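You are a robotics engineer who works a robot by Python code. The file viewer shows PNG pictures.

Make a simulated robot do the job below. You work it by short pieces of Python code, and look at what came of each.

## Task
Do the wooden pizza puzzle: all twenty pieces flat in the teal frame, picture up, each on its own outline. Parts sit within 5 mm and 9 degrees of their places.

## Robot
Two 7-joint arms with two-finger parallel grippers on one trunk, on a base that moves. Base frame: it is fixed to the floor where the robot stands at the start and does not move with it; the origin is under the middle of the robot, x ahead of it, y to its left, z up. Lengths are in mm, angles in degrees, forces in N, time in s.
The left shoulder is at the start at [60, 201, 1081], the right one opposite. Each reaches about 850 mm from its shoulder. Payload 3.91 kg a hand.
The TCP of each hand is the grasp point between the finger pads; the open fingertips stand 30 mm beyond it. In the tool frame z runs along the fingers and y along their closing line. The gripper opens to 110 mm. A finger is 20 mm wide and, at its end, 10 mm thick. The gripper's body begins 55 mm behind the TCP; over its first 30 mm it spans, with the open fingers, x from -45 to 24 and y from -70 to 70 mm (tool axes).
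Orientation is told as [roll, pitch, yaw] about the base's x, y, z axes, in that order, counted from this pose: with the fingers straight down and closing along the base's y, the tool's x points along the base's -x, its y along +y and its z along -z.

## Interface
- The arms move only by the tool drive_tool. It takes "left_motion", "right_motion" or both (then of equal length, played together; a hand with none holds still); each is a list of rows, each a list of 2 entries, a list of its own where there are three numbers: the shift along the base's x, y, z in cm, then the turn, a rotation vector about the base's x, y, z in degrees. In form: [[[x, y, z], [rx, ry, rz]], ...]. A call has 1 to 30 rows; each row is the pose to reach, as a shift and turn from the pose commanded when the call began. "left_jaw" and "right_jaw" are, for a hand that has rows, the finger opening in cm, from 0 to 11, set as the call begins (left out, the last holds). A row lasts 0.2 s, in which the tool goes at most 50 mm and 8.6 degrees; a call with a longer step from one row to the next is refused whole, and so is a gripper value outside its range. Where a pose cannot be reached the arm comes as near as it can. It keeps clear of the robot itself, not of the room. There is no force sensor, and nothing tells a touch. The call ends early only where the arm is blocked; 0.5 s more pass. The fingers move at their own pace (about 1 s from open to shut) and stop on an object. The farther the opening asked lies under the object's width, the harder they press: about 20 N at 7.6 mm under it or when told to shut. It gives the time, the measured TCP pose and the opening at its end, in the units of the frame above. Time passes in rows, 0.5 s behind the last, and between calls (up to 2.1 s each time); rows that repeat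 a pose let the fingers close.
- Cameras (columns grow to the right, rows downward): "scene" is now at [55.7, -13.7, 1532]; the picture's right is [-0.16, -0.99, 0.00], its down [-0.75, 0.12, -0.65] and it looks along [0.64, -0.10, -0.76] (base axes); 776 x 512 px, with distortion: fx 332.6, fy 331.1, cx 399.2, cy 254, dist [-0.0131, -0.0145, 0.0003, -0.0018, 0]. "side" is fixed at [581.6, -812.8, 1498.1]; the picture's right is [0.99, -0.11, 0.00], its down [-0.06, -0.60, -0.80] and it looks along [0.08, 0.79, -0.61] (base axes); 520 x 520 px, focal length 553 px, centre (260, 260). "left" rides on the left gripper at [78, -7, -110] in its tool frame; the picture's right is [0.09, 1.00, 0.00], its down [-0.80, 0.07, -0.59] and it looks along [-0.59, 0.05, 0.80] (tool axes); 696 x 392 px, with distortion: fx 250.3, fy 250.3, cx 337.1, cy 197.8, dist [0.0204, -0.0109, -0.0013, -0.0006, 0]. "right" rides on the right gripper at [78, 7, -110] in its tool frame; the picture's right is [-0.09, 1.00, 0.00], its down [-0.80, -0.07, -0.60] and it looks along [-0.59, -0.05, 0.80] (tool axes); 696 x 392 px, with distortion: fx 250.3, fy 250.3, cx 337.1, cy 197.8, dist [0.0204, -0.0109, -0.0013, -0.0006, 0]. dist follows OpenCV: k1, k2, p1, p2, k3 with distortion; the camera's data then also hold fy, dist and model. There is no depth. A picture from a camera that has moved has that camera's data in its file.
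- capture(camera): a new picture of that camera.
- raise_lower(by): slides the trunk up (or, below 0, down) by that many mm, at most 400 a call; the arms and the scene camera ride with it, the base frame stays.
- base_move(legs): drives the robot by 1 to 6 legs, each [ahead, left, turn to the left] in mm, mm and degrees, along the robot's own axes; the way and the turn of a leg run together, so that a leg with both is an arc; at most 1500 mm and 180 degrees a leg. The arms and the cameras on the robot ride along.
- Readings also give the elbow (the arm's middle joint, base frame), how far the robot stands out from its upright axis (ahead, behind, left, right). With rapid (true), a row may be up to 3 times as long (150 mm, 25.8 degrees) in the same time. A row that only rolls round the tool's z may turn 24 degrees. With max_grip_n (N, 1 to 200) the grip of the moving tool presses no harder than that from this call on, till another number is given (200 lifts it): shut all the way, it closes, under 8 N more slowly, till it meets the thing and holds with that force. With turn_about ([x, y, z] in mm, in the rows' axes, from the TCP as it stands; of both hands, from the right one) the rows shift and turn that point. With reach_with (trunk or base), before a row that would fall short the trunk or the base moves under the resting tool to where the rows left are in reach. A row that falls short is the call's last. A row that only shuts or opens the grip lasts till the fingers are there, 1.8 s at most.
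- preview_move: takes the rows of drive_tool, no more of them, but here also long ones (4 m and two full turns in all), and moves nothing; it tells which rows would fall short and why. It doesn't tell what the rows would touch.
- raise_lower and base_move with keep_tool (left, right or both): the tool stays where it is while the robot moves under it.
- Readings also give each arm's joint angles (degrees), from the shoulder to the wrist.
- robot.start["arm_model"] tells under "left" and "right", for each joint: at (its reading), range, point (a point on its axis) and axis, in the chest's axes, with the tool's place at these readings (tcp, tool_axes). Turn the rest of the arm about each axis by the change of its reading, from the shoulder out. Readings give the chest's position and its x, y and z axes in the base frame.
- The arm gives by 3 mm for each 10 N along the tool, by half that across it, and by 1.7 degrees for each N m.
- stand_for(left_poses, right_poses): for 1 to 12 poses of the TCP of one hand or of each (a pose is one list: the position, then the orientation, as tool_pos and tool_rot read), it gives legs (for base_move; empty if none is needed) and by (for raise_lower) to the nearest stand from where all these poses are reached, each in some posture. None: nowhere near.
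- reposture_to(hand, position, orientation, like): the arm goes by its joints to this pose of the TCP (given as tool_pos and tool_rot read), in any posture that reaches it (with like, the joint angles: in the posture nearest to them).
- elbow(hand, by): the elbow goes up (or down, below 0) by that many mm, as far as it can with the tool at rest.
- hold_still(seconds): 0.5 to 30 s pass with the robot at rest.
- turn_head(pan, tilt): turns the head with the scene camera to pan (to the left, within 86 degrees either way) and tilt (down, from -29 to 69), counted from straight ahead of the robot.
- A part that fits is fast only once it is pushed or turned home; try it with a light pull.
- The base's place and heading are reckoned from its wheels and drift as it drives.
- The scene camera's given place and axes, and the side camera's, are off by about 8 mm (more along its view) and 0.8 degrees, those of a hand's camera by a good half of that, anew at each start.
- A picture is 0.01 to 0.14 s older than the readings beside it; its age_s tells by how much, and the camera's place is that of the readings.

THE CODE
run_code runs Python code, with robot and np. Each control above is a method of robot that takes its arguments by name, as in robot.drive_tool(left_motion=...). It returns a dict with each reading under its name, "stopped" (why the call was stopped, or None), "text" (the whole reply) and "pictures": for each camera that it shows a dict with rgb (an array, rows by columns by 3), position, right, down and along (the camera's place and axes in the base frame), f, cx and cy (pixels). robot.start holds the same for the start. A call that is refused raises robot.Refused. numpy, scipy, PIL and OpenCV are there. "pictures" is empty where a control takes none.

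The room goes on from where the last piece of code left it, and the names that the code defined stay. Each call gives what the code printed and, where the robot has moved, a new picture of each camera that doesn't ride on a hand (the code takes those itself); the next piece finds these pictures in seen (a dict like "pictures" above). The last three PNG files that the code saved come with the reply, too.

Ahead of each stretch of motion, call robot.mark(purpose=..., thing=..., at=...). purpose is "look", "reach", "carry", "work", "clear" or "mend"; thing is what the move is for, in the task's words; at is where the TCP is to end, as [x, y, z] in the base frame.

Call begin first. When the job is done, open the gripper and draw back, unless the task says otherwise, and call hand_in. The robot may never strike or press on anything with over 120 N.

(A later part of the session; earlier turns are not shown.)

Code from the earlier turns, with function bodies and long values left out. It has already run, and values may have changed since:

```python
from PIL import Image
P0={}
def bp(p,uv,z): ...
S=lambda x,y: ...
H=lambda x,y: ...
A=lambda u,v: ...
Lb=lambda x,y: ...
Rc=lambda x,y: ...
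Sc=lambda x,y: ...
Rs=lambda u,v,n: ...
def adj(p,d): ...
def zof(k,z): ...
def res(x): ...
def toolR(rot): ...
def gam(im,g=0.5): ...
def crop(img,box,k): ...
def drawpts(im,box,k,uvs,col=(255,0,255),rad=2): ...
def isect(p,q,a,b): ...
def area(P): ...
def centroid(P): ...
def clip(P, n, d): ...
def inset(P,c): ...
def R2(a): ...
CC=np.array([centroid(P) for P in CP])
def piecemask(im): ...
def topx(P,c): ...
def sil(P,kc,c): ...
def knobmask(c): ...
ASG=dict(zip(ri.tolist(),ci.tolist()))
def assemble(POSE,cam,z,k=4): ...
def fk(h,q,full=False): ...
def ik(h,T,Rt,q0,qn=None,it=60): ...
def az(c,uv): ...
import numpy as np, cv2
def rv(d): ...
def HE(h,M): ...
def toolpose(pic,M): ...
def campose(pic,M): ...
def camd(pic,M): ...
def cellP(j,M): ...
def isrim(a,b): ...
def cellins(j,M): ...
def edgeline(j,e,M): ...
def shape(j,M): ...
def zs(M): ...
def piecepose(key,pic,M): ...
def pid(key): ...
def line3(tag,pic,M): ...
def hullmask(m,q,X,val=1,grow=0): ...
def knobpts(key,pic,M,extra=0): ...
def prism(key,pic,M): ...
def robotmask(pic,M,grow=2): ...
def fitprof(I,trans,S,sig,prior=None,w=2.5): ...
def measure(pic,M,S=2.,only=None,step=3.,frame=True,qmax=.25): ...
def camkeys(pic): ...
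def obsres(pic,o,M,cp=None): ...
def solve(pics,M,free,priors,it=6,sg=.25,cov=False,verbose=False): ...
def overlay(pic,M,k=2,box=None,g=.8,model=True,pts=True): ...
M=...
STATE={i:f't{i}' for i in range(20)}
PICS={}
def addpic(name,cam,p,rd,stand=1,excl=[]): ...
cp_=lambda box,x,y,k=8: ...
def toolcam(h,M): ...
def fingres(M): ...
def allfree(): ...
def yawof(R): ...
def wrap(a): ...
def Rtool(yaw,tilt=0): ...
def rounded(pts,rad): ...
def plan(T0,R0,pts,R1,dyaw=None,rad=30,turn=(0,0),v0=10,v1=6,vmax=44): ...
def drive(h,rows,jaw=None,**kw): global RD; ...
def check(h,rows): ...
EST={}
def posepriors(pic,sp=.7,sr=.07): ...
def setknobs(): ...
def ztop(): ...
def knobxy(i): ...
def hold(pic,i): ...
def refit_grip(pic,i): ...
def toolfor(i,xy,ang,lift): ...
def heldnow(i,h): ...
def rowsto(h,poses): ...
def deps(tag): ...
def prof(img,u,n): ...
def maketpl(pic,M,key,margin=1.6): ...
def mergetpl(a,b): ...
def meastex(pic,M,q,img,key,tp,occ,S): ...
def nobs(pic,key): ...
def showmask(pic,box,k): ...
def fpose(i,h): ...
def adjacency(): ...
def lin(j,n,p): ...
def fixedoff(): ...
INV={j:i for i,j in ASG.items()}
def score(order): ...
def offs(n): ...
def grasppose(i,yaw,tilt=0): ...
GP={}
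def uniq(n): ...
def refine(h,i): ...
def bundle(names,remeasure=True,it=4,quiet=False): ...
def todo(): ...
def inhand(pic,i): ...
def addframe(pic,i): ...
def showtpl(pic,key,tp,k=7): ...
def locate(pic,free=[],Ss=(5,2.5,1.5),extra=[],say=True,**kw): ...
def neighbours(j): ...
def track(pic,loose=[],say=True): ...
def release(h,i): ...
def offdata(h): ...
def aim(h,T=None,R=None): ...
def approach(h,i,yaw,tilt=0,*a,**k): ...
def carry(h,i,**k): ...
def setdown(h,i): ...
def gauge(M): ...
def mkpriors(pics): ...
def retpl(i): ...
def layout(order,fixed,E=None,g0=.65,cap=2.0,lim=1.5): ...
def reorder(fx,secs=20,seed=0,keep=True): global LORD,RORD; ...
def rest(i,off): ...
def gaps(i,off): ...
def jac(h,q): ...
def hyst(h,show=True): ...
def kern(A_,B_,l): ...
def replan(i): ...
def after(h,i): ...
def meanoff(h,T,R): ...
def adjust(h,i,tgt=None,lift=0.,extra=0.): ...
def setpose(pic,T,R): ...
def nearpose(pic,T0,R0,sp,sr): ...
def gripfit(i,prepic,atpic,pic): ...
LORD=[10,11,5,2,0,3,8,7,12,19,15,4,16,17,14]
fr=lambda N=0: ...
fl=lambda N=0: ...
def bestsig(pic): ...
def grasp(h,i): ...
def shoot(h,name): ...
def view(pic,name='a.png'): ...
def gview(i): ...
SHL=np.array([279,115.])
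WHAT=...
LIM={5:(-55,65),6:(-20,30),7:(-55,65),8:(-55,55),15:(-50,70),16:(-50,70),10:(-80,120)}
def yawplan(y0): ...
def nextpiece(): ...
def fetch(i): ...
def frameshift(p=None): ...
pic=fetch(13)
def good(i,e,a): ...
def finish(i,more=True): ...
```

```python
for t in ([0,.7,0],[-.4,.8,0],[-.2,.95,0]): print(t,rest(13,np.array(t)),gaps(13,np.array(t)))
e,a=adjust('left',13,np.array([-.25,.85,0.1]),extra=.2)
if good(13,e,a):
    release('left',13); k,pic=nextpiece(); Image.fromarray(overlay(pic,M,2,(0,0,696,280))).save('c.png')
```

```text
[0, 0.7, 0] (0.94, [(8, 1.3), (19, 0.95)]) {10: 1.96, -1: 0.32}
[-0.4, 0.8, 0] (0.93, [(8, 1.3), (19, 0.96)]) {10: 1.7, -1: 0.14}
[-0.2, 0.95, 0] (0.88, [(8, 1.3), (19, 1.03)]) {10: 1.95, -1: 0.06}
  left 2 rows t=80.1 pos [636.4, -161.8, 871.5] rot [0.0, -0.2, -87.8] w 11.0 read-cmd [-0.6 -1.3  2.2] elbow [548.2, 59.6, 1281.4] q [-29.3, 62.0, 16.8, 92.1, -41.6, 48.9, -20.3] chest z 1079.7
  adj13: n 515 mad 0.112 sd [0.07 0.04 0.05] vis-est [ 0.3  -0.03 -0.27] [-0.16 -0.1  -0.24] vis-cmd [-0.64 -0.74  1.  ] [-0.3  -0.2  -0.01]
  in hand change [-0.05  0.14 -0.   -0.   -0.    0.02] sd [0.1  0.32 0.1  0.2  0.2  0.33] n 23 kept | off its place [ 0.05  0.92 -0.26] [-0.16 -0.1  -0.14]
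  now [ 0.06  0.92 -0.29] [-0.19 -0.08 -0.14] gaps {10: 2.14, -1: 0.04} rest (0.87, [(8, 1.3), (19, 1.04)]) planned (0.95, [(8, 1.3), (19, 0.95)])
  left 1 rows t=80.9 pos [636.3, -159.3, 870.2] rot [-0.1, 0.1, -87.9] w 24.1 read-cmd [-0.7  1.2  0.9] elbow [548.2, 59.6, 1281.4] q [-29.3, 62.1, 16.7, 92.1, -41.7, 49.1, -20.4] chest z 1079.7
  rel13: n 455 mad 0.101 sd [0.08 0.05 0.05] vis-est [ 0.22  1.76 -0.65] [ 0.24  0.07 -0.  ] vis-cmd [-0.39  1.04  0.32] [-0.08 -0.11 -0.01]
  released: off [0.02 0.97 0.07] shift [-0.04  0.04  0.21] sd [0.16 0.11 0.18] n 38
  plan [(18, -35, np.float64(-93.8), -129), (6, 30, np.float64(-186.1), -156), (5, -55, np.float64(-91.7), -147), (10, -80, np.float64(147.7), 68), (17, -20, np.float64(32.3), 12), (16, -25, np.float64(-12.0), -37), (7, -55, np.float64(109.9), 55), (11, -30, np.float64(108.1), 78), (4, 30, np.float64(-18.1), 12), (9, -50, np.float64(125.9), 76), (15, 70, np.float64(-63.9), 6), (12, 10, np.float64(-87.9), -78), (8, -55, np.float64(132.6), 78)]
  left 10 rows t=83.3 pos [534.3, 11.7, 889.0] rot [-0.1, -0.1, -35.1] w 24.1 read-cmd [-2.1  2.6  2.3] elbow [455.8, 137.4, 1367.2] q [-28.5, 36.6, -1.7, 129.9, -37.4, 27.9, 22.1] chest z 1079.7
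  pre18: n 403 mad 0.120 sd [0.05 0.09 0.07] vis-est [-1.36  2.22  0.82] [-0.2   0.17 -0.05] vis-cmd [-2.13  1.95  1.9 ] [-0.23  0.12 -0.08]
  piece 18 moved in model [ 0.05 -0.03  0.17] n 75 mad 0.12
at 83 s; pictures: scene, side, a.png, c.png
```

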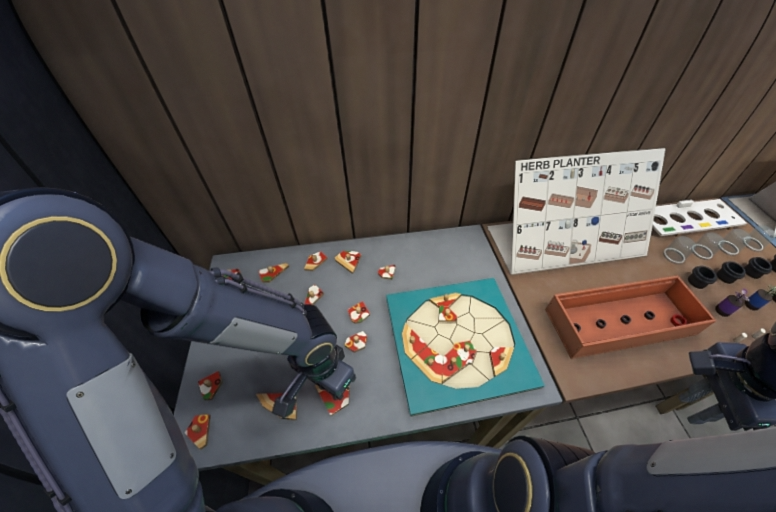

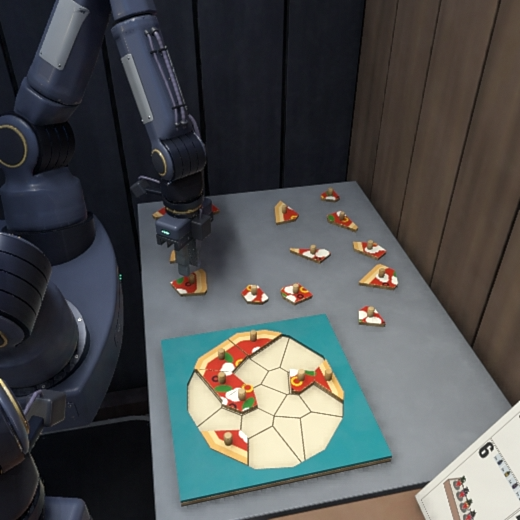

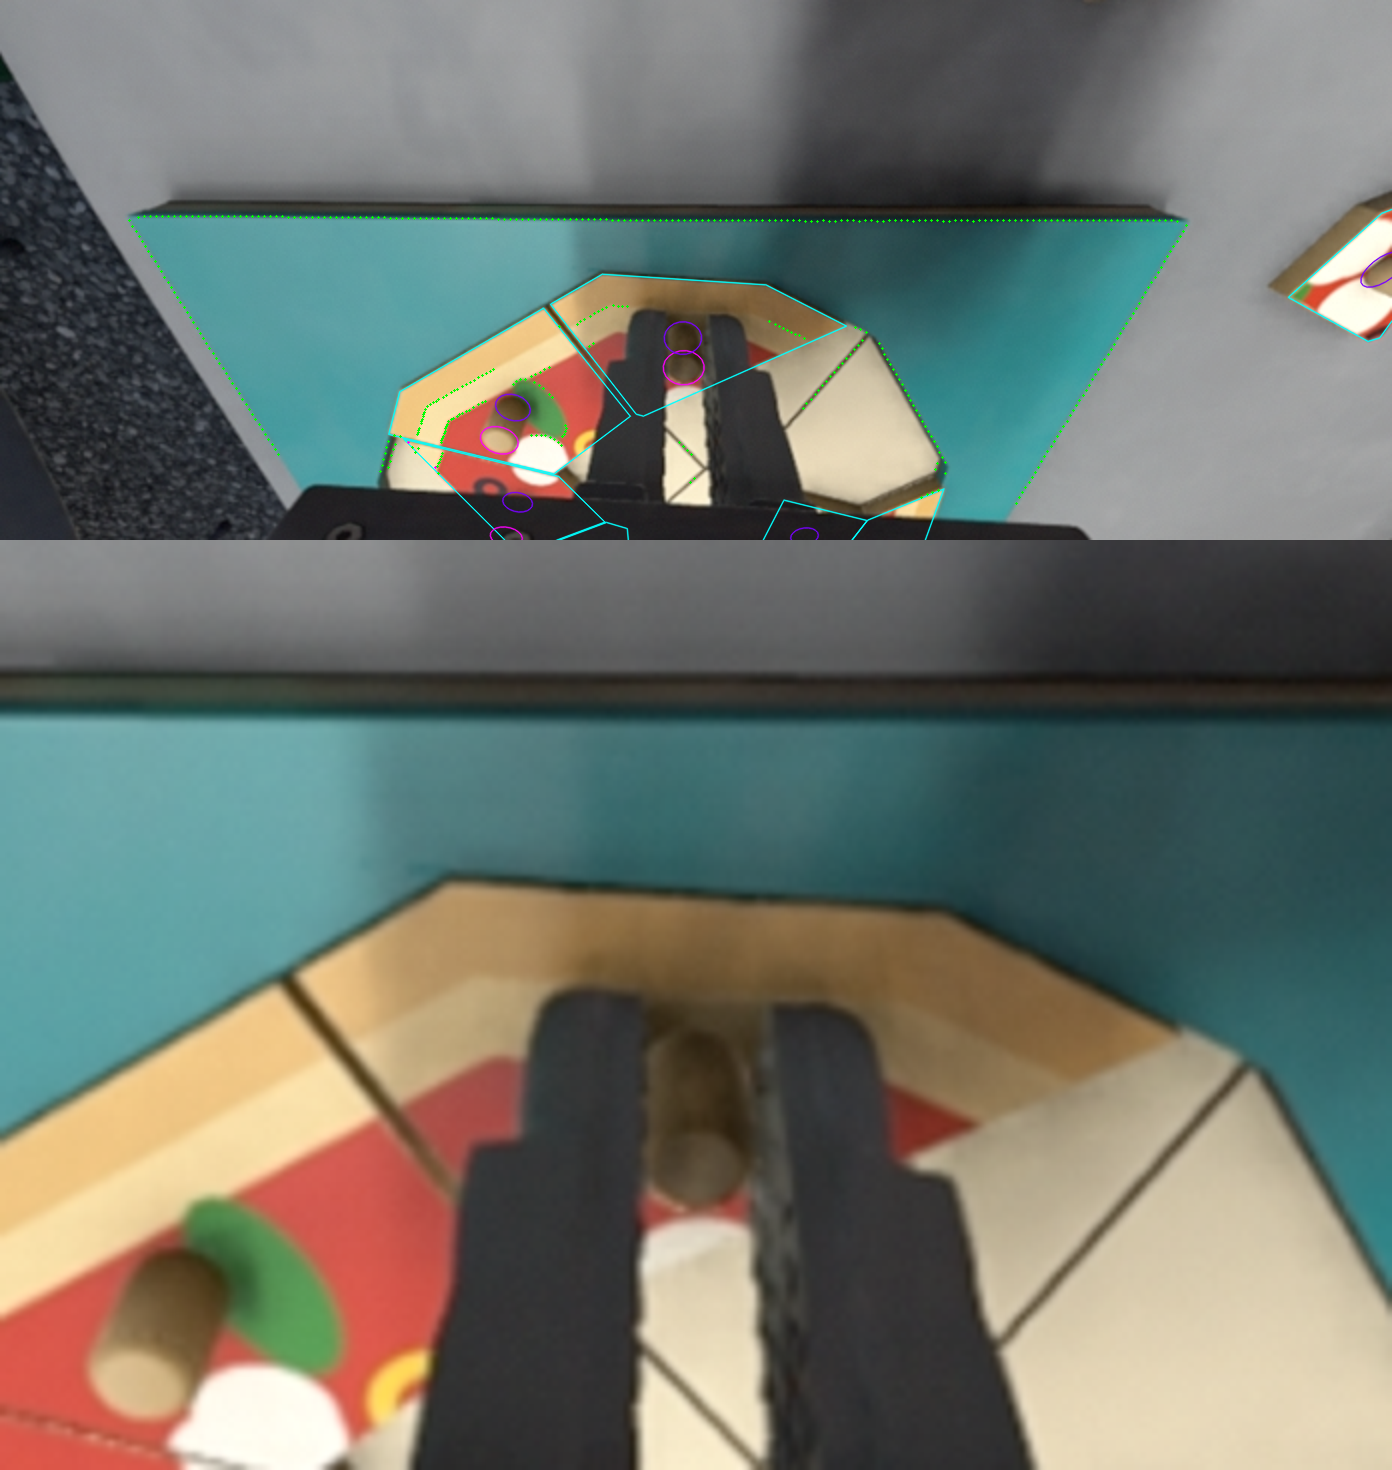

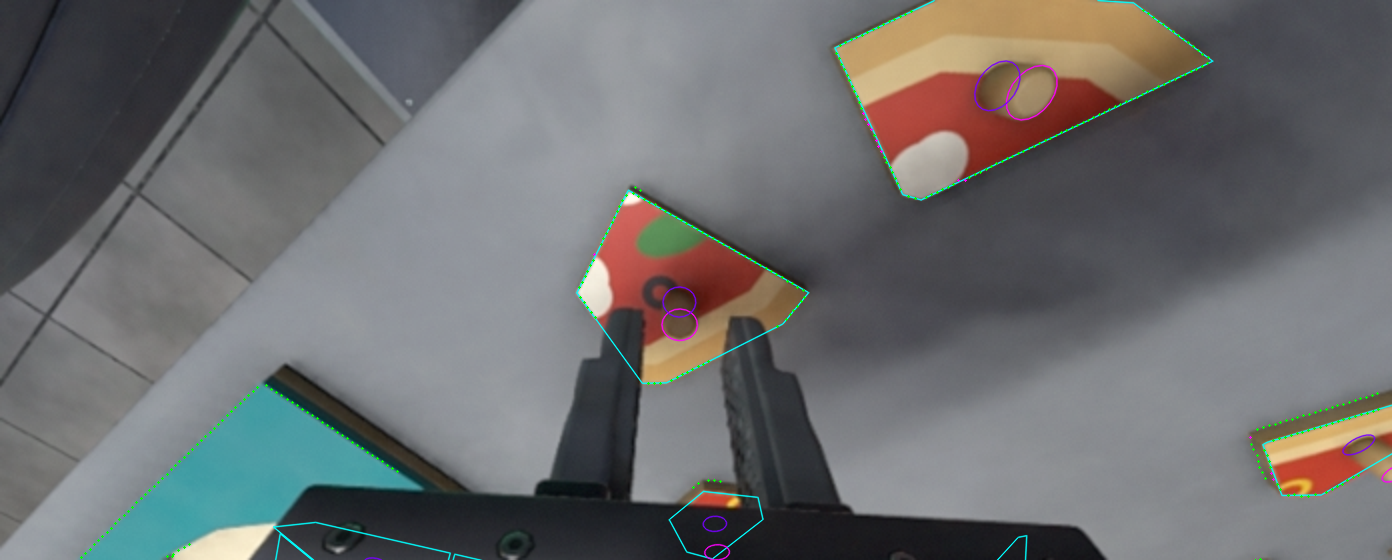

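```python
print(frameshift()); PICS['adj13']['contact']=True
pic=fetch(18)
```

```text
{'F0a': 0.0, 'F0b': 0.02, 'F1a': -0.02, 'F1b': -0.01, 'F2a': -0.01, 'F2b': -0.05, 'F3a': 0.04, 'F3b': 0.03}
  left 3 rows t=84.3 pos [535.4, 11.2, 862.3] rot [-0.2, 0.0, -35.3] w 24.1 read-cmd [-1.2  2.3  2.7] elbow [475.4, 118.3, 1352.5] q [-29.5, 42.0, -4.7, 129.6, -41.1, 22.6, 25.3] chest z 1079.7
  at18: n 397 mad 0.140 sd [0.04 0.08 0.06] vis-est [-0.04  1.87  0.78] [-0.21  0.12 -0.16] vis-cmd [-0.94  1.83  1.94] [-0.24  0.15 -0.2 ]
  knob in tool [-1.11 -1.32 23.79] n 107 good 100
  left 1 rows t=85.0 pos [536.0, 9.9, 861.2] rot [-0.2, 0.0, -35.3] w 10.7 read-cmd [-0.6  1.   1.6] elbow [475.4, 118.3, 1352.5] q [-29.6, 41.9, -4.6, 129.5, -40.9, 22.8, 25.3] chest z 1079.7
  table pose change [-0.06 -0.04 -0.07] sd [0.11 0.11 0.11] z [819.48   7.79   9.17  14.84] ins [0.6 1. ] he [-0.58 -2.51  6.39 -0.17 -0.13  0.18]
  grip18: n 473 mad 0.116 sd [0.04 0.08 0.06] vis-est [-0.1  -0.67  0.57] [ 0.03  0.02 -0.  ] vis-cmd [-1.04  1.16  2.51] [-0.21  0.17 -0.2 ]
  held [-2.47  0.68 34.82 -0.02 -0.02  0.02] change [ 0.19  1.36  0.49 -0.02 -0.02  0.02] sd [0.06 0.06 0.11 0.18 0.19 0.12] n 180 tpl 102 knob in tool [-0.94  0.05 34.82]
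  entry [ 0.4   1.26 -0.  ] final [-0.   -0.64 -0.  ] play 2.0
  left 16 rows t=88.7 pos [639.8, -367.9, 881.5] rot [-0.4, 0.0, -129.2] w 10.7 read-cmd [-0.9  1.1  0.1] elbow [530.2, -87.9, 1176.7] q [-47.0, 88.3, 28.8, 43.2, -42.8, 73.9, -60.8] chest z 1079.2
  hov18: n 964 mad 0.183 sd [0.04 0.04 0.04] vis-est [-0.25  0.92 -1.05] [ 0.08 -0.   -0.24] vis-cmd [-1.1   0.81  0.11] [ 0.09  0.04 -0.25]
  in hand change [-0.03 -0.03 -0.01 -0.02 -0.01  0.08] sd [0.11 0.1  0.1  0.19 0.2  0.27] n 56 kept | off its place [ 0.15  2.24 10.25] [ 0.08 -0.   -0.24]
  grip18: n 473 mad 0.117 sd [0.04 0.08 0.06] vis-est [-0.11 -0.64  0.54] [0.03 0.02 0.01] vis-cmd [-1.05  1.19  2.48] [-0.22  0.16 -0.19]
  held [-2.48  0.67 34.82 -0.02 -0.02  0.02] change [ 0.19  1.36  0.49 -0.02 -0.02  0.02] sd [0.06 0.06 0.11 0.18 0.19 0.12] n 180 tpl 102 knob in tool [-0.95  0.04 34.82]
  hov18: n 963 mad 0.178 sd [0.04 0.04 0.04] vis-est [-0.24  0.93 -1.07] [ 0.07  0.01 -0.22] vis-cmd [-1.1   0.82  0.09] [ 0.08  0.05 -0.24]
  in hand change [-0.03 -0.03 -0.01 -0.02 -0.01  0.08] sd [0.11 0.1  0.1  0.19 0.2  0.27] n 55 kept | off its place [ 0.14  2.24 10.23] [ 0.07  0.   -0.23]
  entry [ 0.36  1.24 -0.  ] final [-0.   -0.62 -0.  ] play 2.0
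at 89 s; pictures: scene, side, a.png, b.png
```

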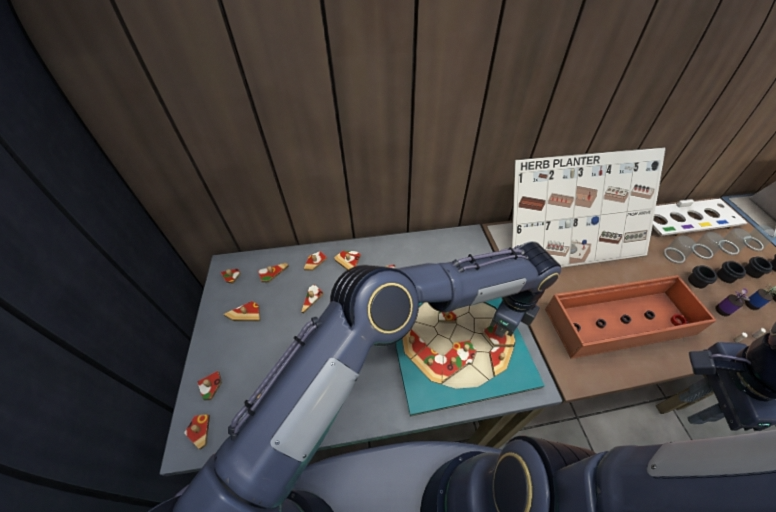

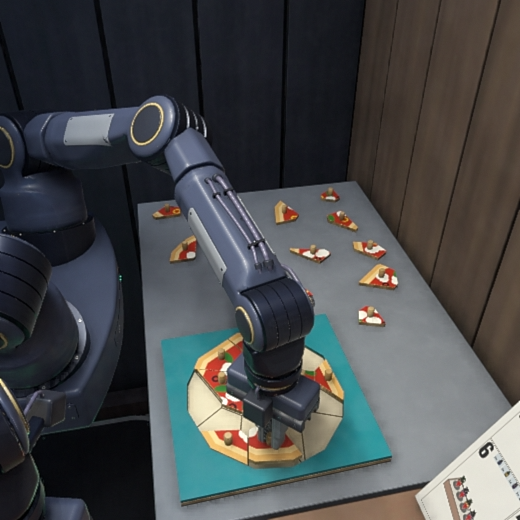

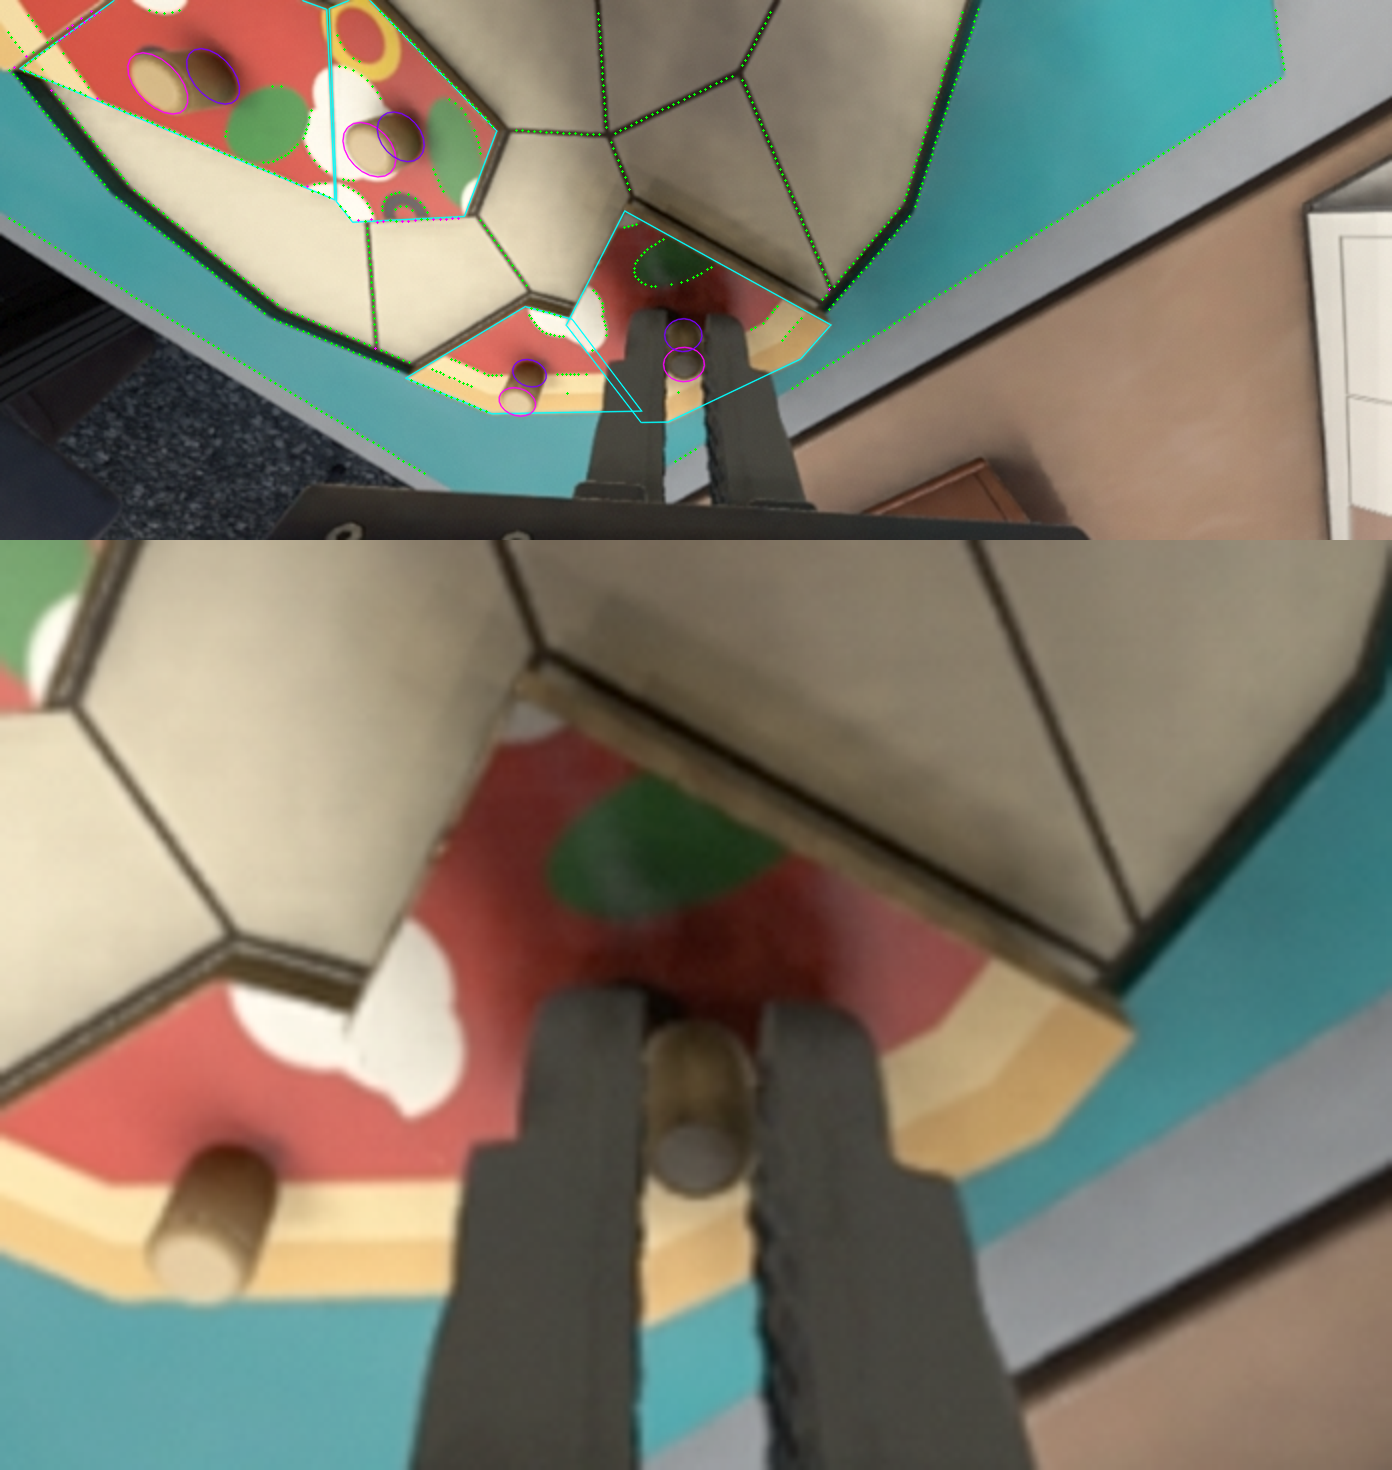

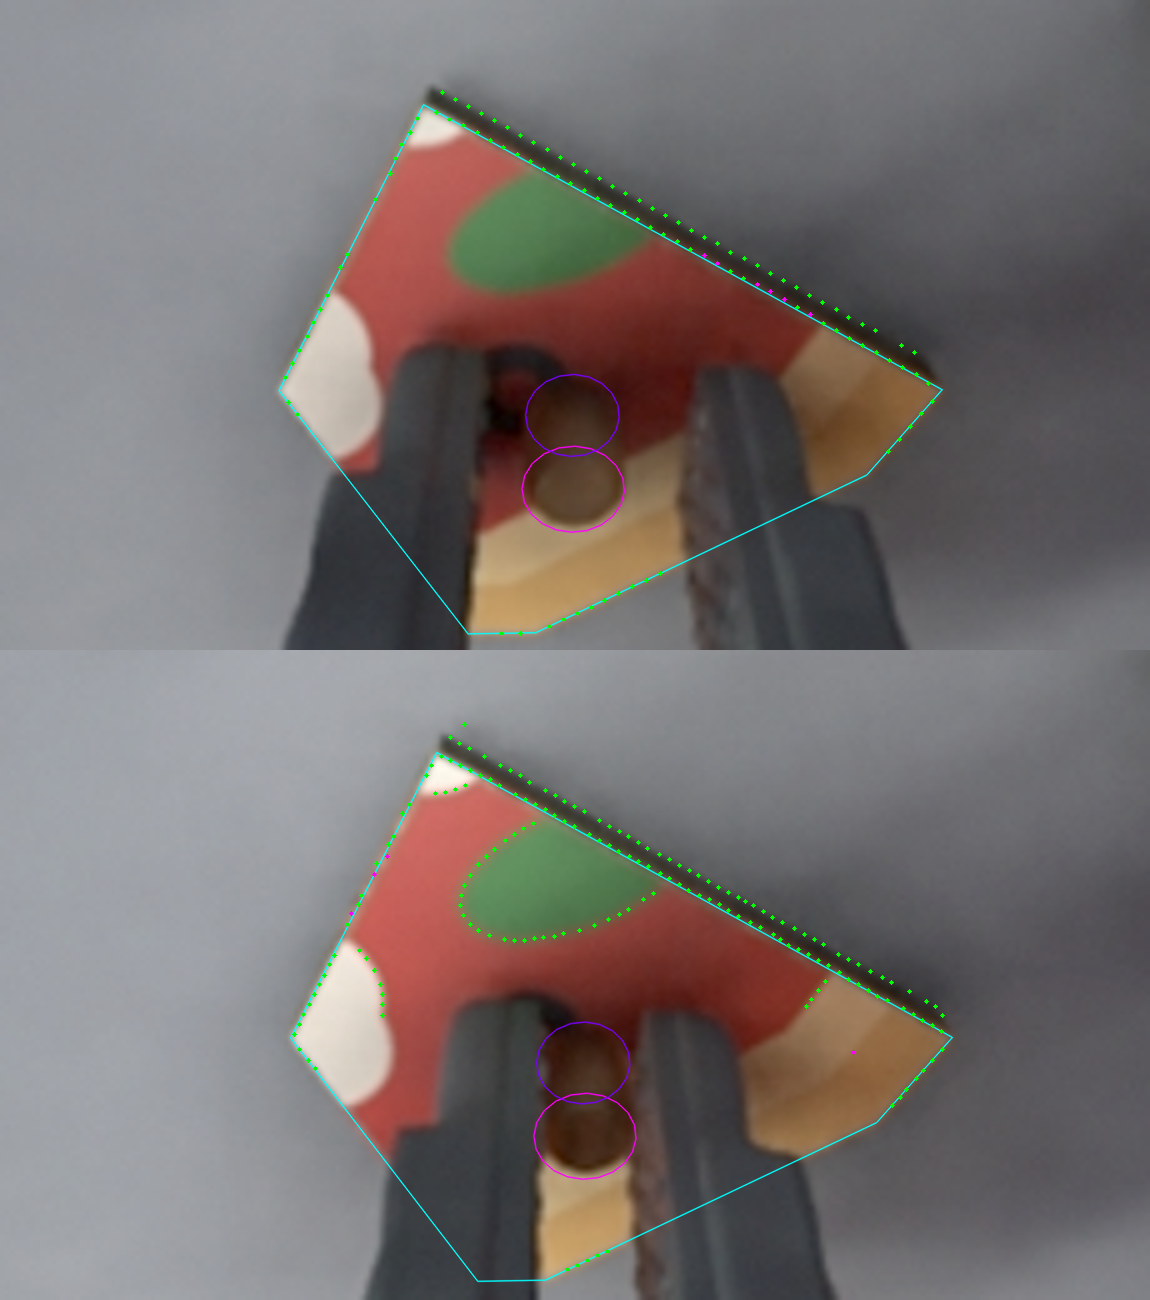

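```python
k=finish(18)
```

```text
mean offset [-0.89  0.    1.03 -0.03  0.01 -0.04]
  left 5 rows t=89.9 pos [639.6, -371.2, 871.6] rot [-0.4, 0.0, -129.2] w 10.7 read-cmd [-0.7 -0.2  1.5] elbow [530.2, -92.0, 1168.6] q [-47.2, 89.6, 28.5, 42.3, -42.8, 73.3, -60.8] chest z 1079.2
  set18: n 946 mad 0.166 sd [0.03 0.03 0.04] vis-est [-0.47  0.23 -0.16] [ 0.1  -0.02 -0.18] vis-cmd [-1.36  0.23  0.87] [ 0.07 -0.01 -0.22]
  in hand change [-0.01 -0.02 -0.01 -0.03 -0.01  0.05] sd [0.11 0.1  0.1  0.19 0.2  0.28] n 55 kept | off its place [-0.47 -0.33 -0.26] [ 0.09 -0.02 -0.18]
  wanted [-0.   -0.62 -0.  ] gaps {6: 1.33, -1: 0.5}
   placed 0 cell 6 moved [-0.15  0.17 -0.1 ] sd [0.12 0.14 0.22] n 74 now [-0.87 -0.24 -0.2 ]
  now [-0.48 -0.33 -0.25] [ 0.09 -0.02 -0.19] gaps {6: 1.53, -1: 0.51} rest (0.88, [(8, 1.27), (19, 1.07), (17, 1.46)]) planned (0.85, [(8, 1.27), (19, 1.07)])
  left 1 rows t=90.9 pos [639.6, -371.2, 871.7] rot [-0.4, 0.0, -129.2] w 24.0 read-cmd [-0.7 -0.2  1.6] elbow [528.3, -90.3, 1167.5] q [-47.2, 89.6, 28.5, 42.2, -42.8, 73.4, -60.9] chest z 1079.2
  rel18: n 984 mad 0.168 sd [0.03 0.03 0.04] vis-est [0.02 0.   0.08] [ 0.02  0.07 -0.01] vis-cmd [-1.35  0.25  0.96] [ 0.08  0.06 -0.23]
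  released: off [-0.4  -0.28 -0.15] shift [0.08 0.05 0.04] sd [0.11 0.07 0.19] n 98
  plan [(6, 30, np.float64(-186.1), -156), (5, -55, np.float64(-91.7), -147), (10, -80, np.float64(147.6), 68), (17, -20, np.float64(32.3), 12), (16, -25, np.float64(-12.0), -37), (7, -55, np.float64(110.4), 55), (11, -30, np.float64(108.1), 78), (4, 30, np.float64(-18.1), 12), (9, -50, np.float64(125.9), 76), (15, 70, np.float64(-63.9), 6), (12, 10, np.float64(-87.9), -78), (8, -55, np.float64(132.6), 78)]
  left 23 rows t=95.9 pos [903.2, 80.7, 887.0] rot [0.2, -0.2, 30.1] w 24.0 read-cmd [-0.9  1.8  0.4] elbow [602.0, 131.2, 1173.6] q [-8.7, 76.5, -0.5, 32.2, -20.3, 75.2, 39.3] chest z 1081.5
  pre6: n 490 mad 0.282 sd [0.08 0.06 0.07] vis-est [ 0.57  1.34 -0.4 ] [ 0.22 -0.11  0.03] vis-cmd [-0.41  1.33  0.72] [ 0.24 -0.15 -0.06]
  piece 6 moved in model [-0.05  0.01 -0.03] n 90 mad 0.22
at 96 s; pictures: scene, side, a.png, c.png
```

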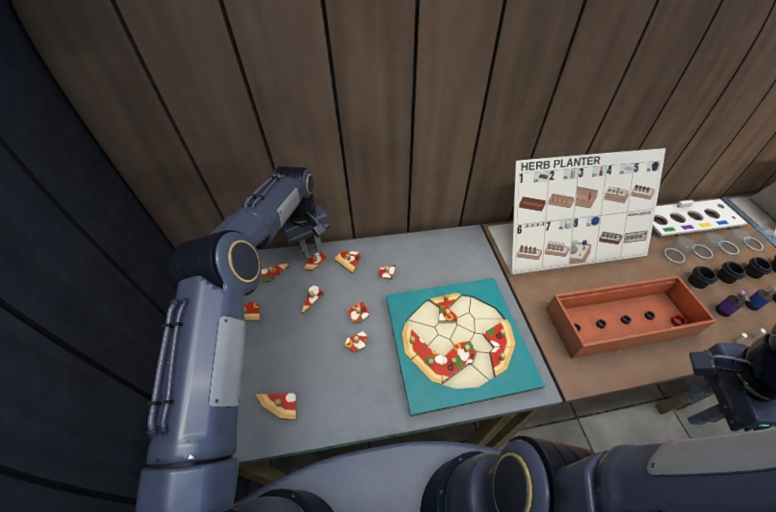

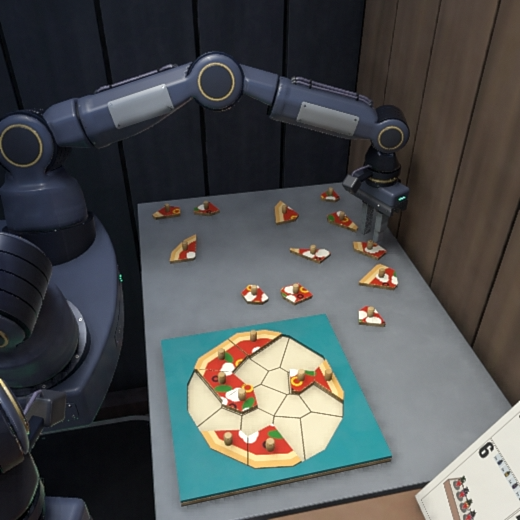

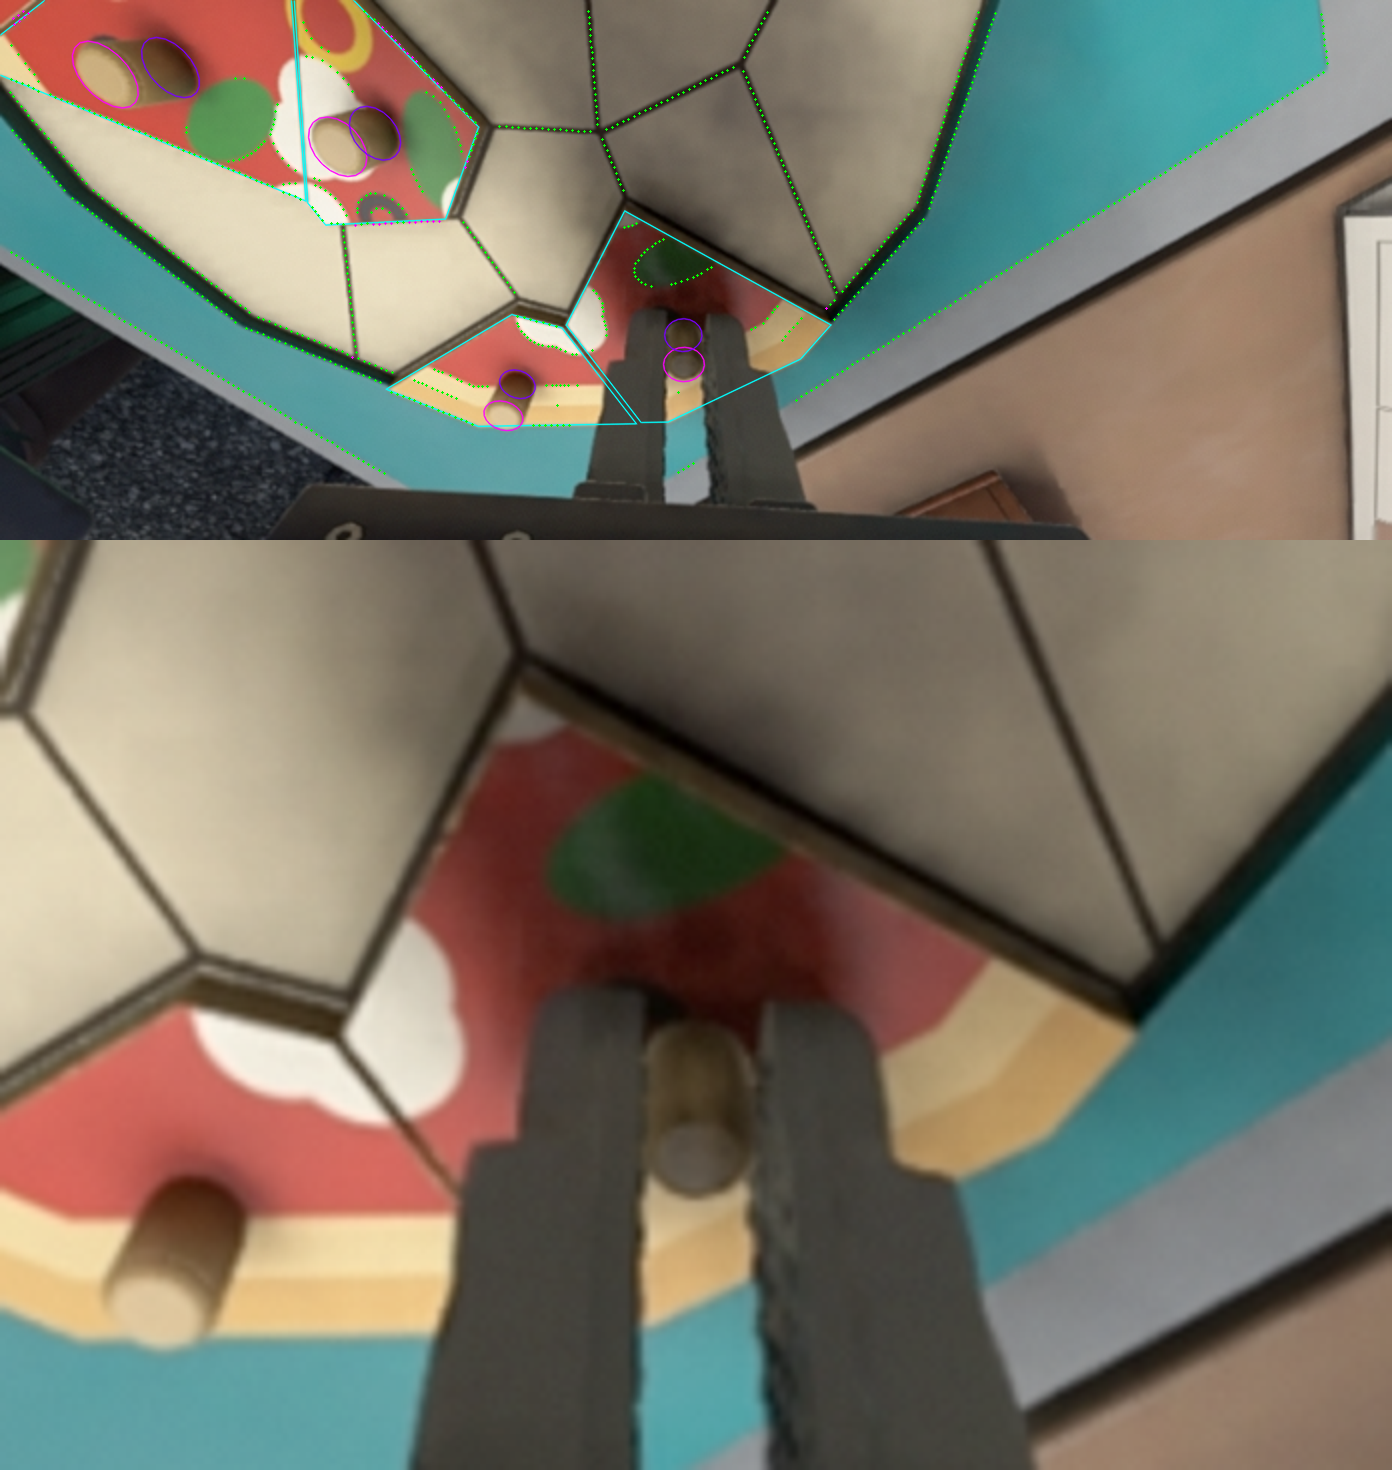

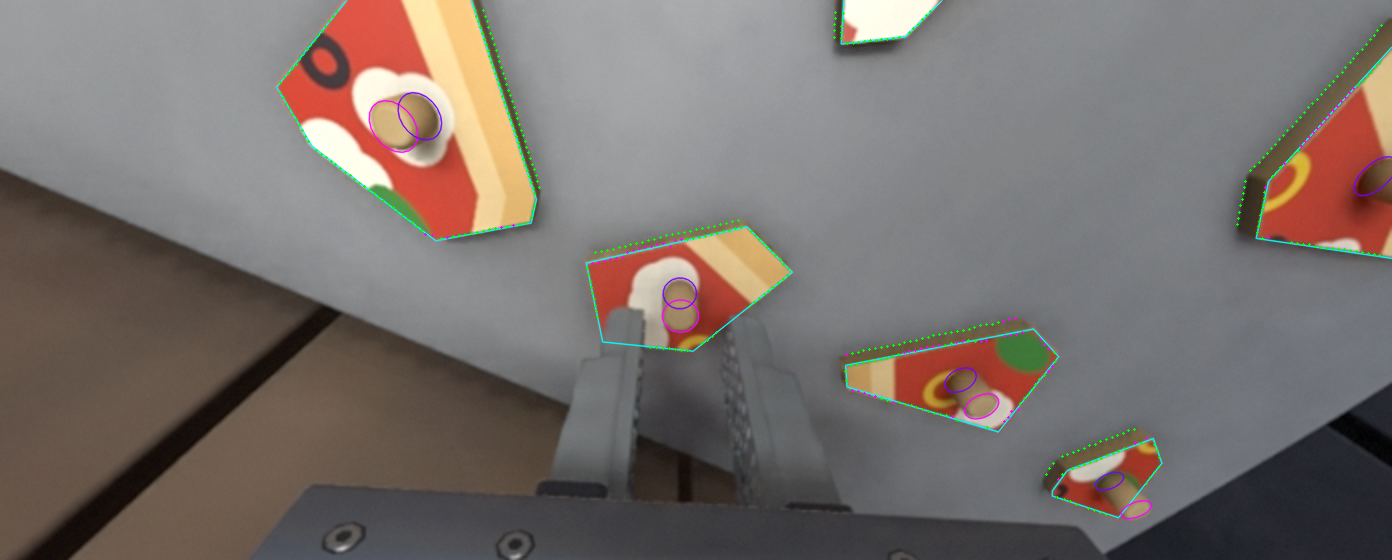

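```python
pic=fetch(6)
```

```text
left 3 rows t=97.1 pos [904.2, 77.9, 860.8] rot [0.2, -0.2, 30.1] w 24.0 read-cmd [ 0.2 -0.9  1.1] elbow [607.5, 127.6, 1160.1] q [-8.1, 78.8, -0.7, 32.3, -20.4, 72.6, 39.4] chest z 1081.5
  at6: n 463 mad 0.293 sd [0.05 0.04 0.05] vis-est [ 0.35 -0.42 -0.4 ] [ 0.25 -0.11 -0.04] vis-cmd [-0.55 -0.25  0.67] [ 0.24 -0.09 -0.12]
  knob in tool [ 0.2   0.47 22.6 ] n 79 good 68
  left 1 rows t=97.9 pos [904.4, 78.3, 861.0] rot [0.4, -0.3, 29.9] w 10.8 read-cmd [ 0.4 -0.5  1.3] elbow [607.0, 127.8, 1155.5] q [-8.1, 78.9, -0.8, 32.1, -20.4, 72.9, 39.3] chest z 1081.5
  table pose change [ 0.07 -0.08 -0.05] sd [0.16 0.17 0.16] z [819.44   7.81   9.21  14.86] ins [0.6  1.02] he [-0.64 -2.42  6.38 -0.16 -0.11  0.21]
  grip6: n 540 mad 0.191 sd [0.05 0.04 0.05] vis-est [0.18 0.23 0.22] [ 0.07  0.06 -0.  ] vis-cmd [-0.37 -0.02  0.89] [ 0.32 -0.03 -0.13]
  held [ 0.3   0.28 33.32  0.06  0.01 -0.07] change [ 0.22 -0.26  0.22  0.06  0.01 -0.07] sd [0.07 0.08 0.11 0.19 0.2  0.19] n 156 tpl 61 knob in tool [ 0.44  0.17 33.32]
  entry [-1.58 -3.   -0.  ] final [ 0.63 -0.   -0.  ] play 1.84
Traceback (most recent call last):
  File "code65", line 1, in <module>
    pic=fetch(6)
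  File "code59", line 28, in fetch
    pic=carry('left',i,dyaw=d); addframe(pic,i); track(pic); view(pic); gview(i); replan(i); return pic
  File "code40", line 23, in carry
    aim(h,*toolfor(i,CC[ASG[i]],0,11)); return _carry(h,i,**k)
                                               ~~~~~~^^^^^^^^^
  File "code35", line 7, in carry
    rows=plan(T0,R0,[np.r_[T0[:2],zc]]+[np.r_[v,zc] for v in via]+[np.r_[T1[:2],zc],T1],R1,dyaw=dyaw,rad=[(20,35)]+[(80,80)]*len(via)+[(26,11)],turn=(28,22),v0=6,v1=3); check(h,rows)
                                                                                                                                                                         ~~~~~^^^^^^^^
RuntimeError: left hand would fall short: row 25, 26, 27 (row 25: joint 7 at its end (1 is at the shoulder); short by 3.0 mm and 53.0 degrees; another posture of the arm reaches the last pose; with reach_with the robot looks for a place from which the rows are in reach)
at 98 s; pictures: scene, side
```

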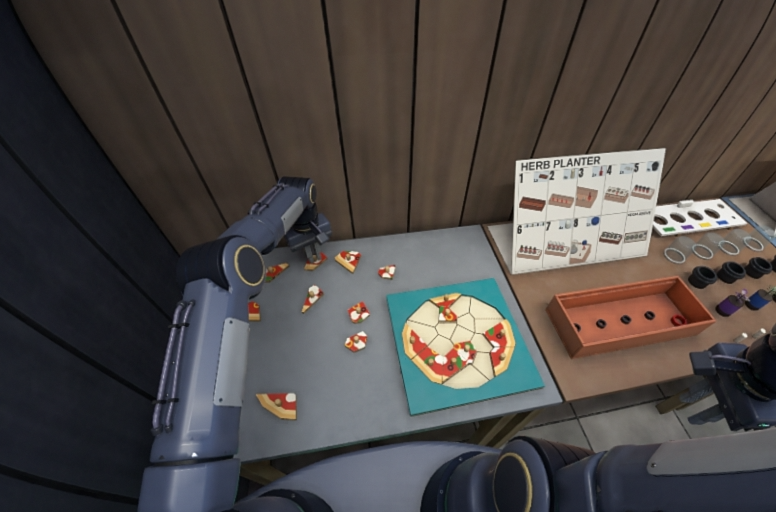

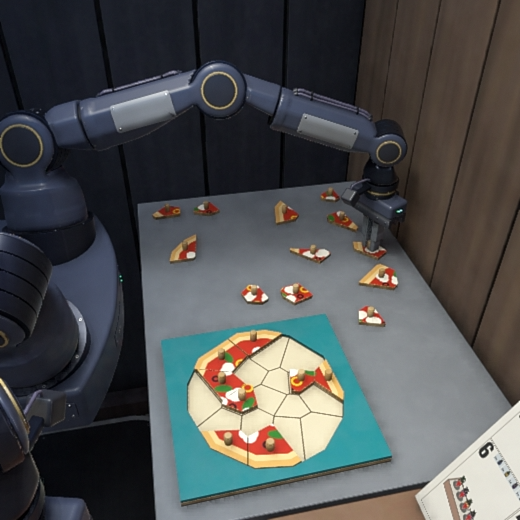

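```python
import inspect
i=6;h='left';j=ASG[i];g=GP[i]
print(g['d'],yawof(EST[h][1]))
T0,R0=EST[h]; ent=g['ent']; T1,R1=toolfor(i,CC[j]+ent[:2],ent[2],11.3); zc=T0[2]+54
print(T0,T1,yawof(R1))
for dy in (wrap(yawof(R1)-yawof(R0)),wrap(yawof(R1)-yawof(R0))-360):
    rows=plan(T0,R0,[np.r_[T0[:2],zc]]+[np.r_[T1[:2],zc],T1],R1,dyaw=dy,rad=[(20,35)]+[(26,11)],turn=(28,22),v0=6,v1=3)
    print(dy,len(rows))
    try: check(h,rows); print('ok')
    except Exception as e: print(e)
```

```text
-186.1 29.99807241918622
[902.93029851  78.86571094 860.64525332] [ 723.93867968 -297.86893058  881.0847573 ] -156.0784946970086
173.92343288380516 25
left hand would fall short: row 19, 20, 21, 22, 23, 24, 25 (row 19: joint 7 at its end (1 is at the shoulder); short by 17.0 mm and 7.0 degrees; another posture of the arm reaches the last pose; with reach_with the robot looks for a place from which the rows are in reach)
-186.07656711619484 27
left hand would fall short: row 25, 26, 27 (row 25: joint 7 at its end (1 is at the shoulder); short by 3.0 mm and 53.0 degrees; another posture of the arm reaches the last pose; with reach_with the robot looks for a place from which the rows are in reach)
at 98 s; pictures: scene, side
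```

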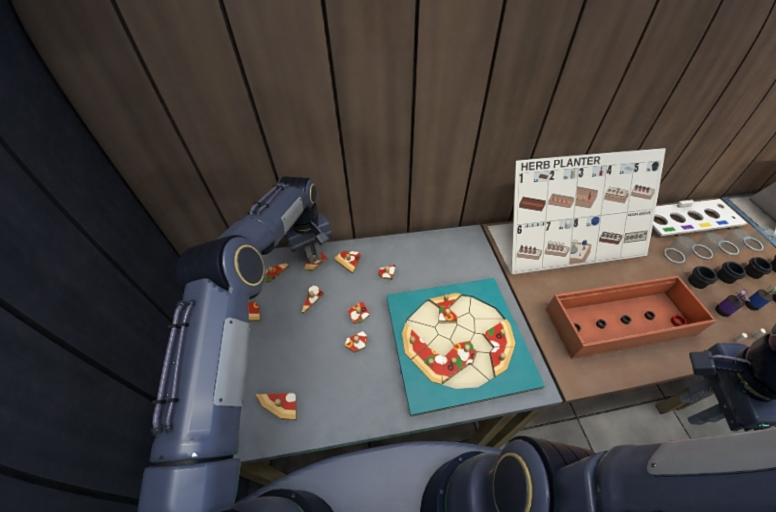

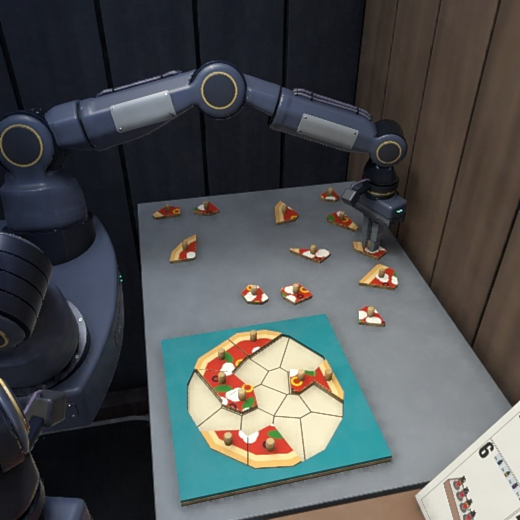

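```python
_plan0=plan
def unwrap(rows):
    out=[]; prev=np.zeros(3)
    for s,r in rows:
        r=np.array(r,float); n=np.linalg.norm(r)
        if n>90:
            r2=r*(1-360/n)
            if np.linalg.norm(r2-prev)<np.linalg.norm(r-prev): r=r2
        out.append([list(s),r.round(3).tolist()]); prev=r
    return out
def plan(*a,**k): return unwrap(_plan0(*a,**k))
rows=plan(T0,R0,[np.r_[T0[:2],zc]]+[np.r_[T1[:2],zc],T1],R1,dyaw=-186.07656711619484,rad=[(20,35)]+[(26,11)],turn=(28,22),v0=6,v1=3)
for r in rows: print(r)
print(robot.preview_move(left_motion=rows)['text'])
```

```text
[[0.0, 0.0, 1.4319], [0.0, 0.0, 0.0]]
[[-0.03, -0.0632, 3.9163], [0.006, -0.001, -3.66]]
[[-0.7688, -1.6182, 5.2362], [0.019, -0.004, -11.635]]
[[-1.6743, -3.524, 5.4], [0.031, -0.009, -19.61]]
[[-2.5334, -5.3323, 5.4], [0.043, -0.015, -27.586]]
[[-3.3542, -7.0597, 5.4], [0.054, -0.024, -35.561]]
[[-4.1454, -8.7251, 5.4], [0.065, -0.034, -43.536]]
[[-4.9139, -10.3426, 5.4], [0.074, -0.046, -51.512]]
[[-5.6649, -11.9233, 5.4], [0.083, -0.059, -59.487]]
[[-6.4027, -13.4761, 5.4], [0.09, -0.075, -67.462]]
[[-7.1309, -15.0089, 5.4], [0.096, -0.092, -75.438]]
[[-7.8528, -16.5282, 5.4], [0.101, -0.11, -83.413]]
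[[-8.5712, -18.0404, 5.4], [0.104, -0.131, -91.388]]
[[-9.2891, -19.5514, 5.4], [0.105, -0.153, -99.364]]
[[-10.0093, -21.0671, 5.4], [0.104, -0.176, -107.339]]
[[-10.7345, -22.5935, 5.4], [0.1, -0.202, -115.314]]
[[-11.4679, -24.1372, 5.4], [0.094, -0.228, -123.29]]
[[-12.2129, -25.7053, 5.4], [0.086, -0.257, -131.265]]
[[-12.9736, -27.3064, 5.4], [0.074, -0.286, -139.24]]
[[-13.7547, -28.9505, 5.4], [0.059, -0.318, -147.215]]
[[-14.5623, -30.6502, 5.4], [0.04, -0.35, -155.191]]
[[-15.4043, -32.4224, 5.4], [0.017, -0.385, -163.166]]
[[-16.2916, -34.2899, 5.4], [-0.011, -0.42, -171.141]]
[[-17.2393, -36.2846, 5.3403], [-0.044, -0.457, -179.116]]
[[-17.8992, -37.6735, 4.0675], [-0.077, -0.49, -186.076]]
[[-17.8992, -37.6735, 2.5927], [-0.077, -0.49, -186.076]]
[[-17.8992, -37.6735, 2.044], [-0.077, -0.49, -186.076]]
every row is in reach
at 98 s; pictures: scene, side
```

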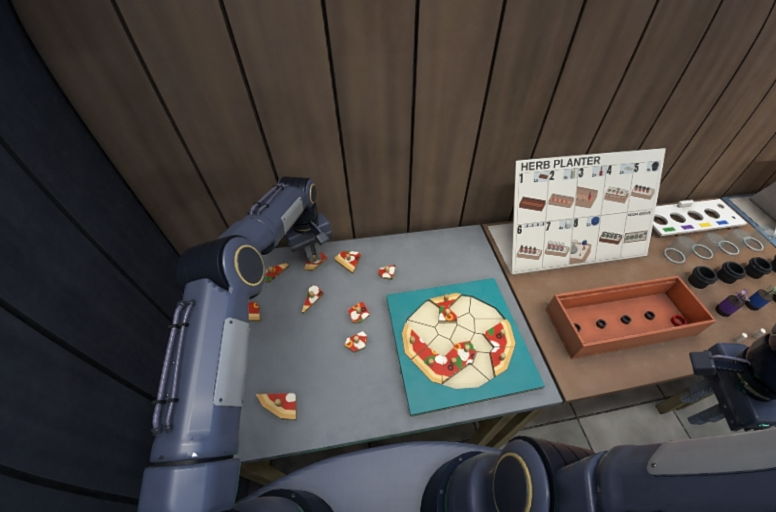

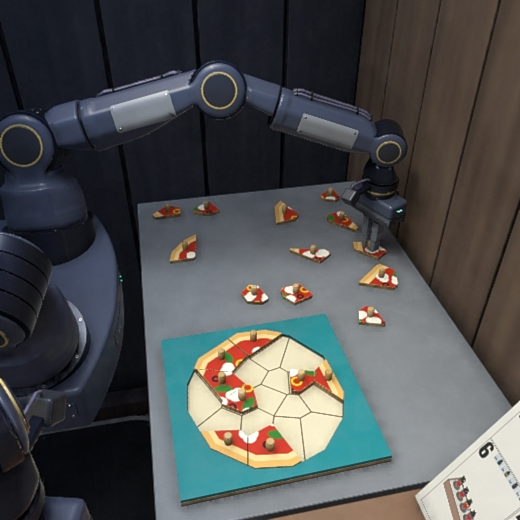

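```python
i=6
d=wrap(yawof(toolfor(i,CC[ASG[i]],0,11)[1])-yawof(EST['left'][1])); d+=360*round((GP[i]['d']-d)/360)
pic=carry('left',i,dyaw=d); addframe(pic,i); track(pic); view(pic); gview(i); replan(i)
```

```text
entry [-1.58 -3.   -0.  ] final [ 0.63 -0.   -0.  ] play 1.84
  left 27 rows t=103.7 pos [725.7, -297.2, 880.4] rot [0.3, -0.3, -156.0] w 10.8 read-cmd [0.7 0.8 0.3] elbow [564.1, -39.3, 1167.5] q [-36.8, 86.7, 28.5, 41.5, -44.7, 74.6, -98.2] chest z 1080.9
  hov6: n 739 mad 0.217 sd [0.04 0.06 0.05] vis-est [ 1.64 -0.21  0.09] [-0.1  -0.06  0.14] vis-cmd [ 0.56 -0.13  1.05] [-0.12 -0.06  0.06]
  in hand change [-0.    0.09  0.    0.01 -0.    0.01] sd [0.1  0.14 0.1  0.2  0.2  0.38] n 31 kept | off its place [ 0.1  -3.27 11.39] [-0.1  -0.06  0.14]
  grip6: n 539 mad 0.192 sd [0.05 0.04 0.05] vis-est [0.12 0.26 0.17] [ 0.07  0.06 -0.01] vis-cmd [-0.44  0.    0.84] [ 0.31 -0.03 -0.13]
  held [ 0.35  0.26 33.24  0.06  0.01 -0.07] change [ 0.22 -0.26  0.22  0.06  0.01 -0.07] sd [0.07 0.08 0.11 0.19 0.2  0.19] n 156 tpl 61 knob in tool [ 0.49  0.15 33.24]
  hov6: n 739 mad 0.200 sd [0.04 0.06 0.05] vis-est [ 1.59 -0.27  0.03] [-0.09 -0.06  0.13] vis-cmd [ 0.51 -0.19  0.99] [-0.11 -0.05  0.04]
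  in hand change [-0.    0.09  0.    0.01 -0.    0.01] sd [0.1  0.14 0.1  0.2  0.2  0.38] n 31 kept | off its place [ 0.08 -3.28 11.41] [-0.09 -0.06  0.11]
  entry [-1.59 -3.   -0.  ] final [ 0.63 -0.   -0.  ] play 1.85
at 104 s; pictures: scene, side, a.png, b.png
```

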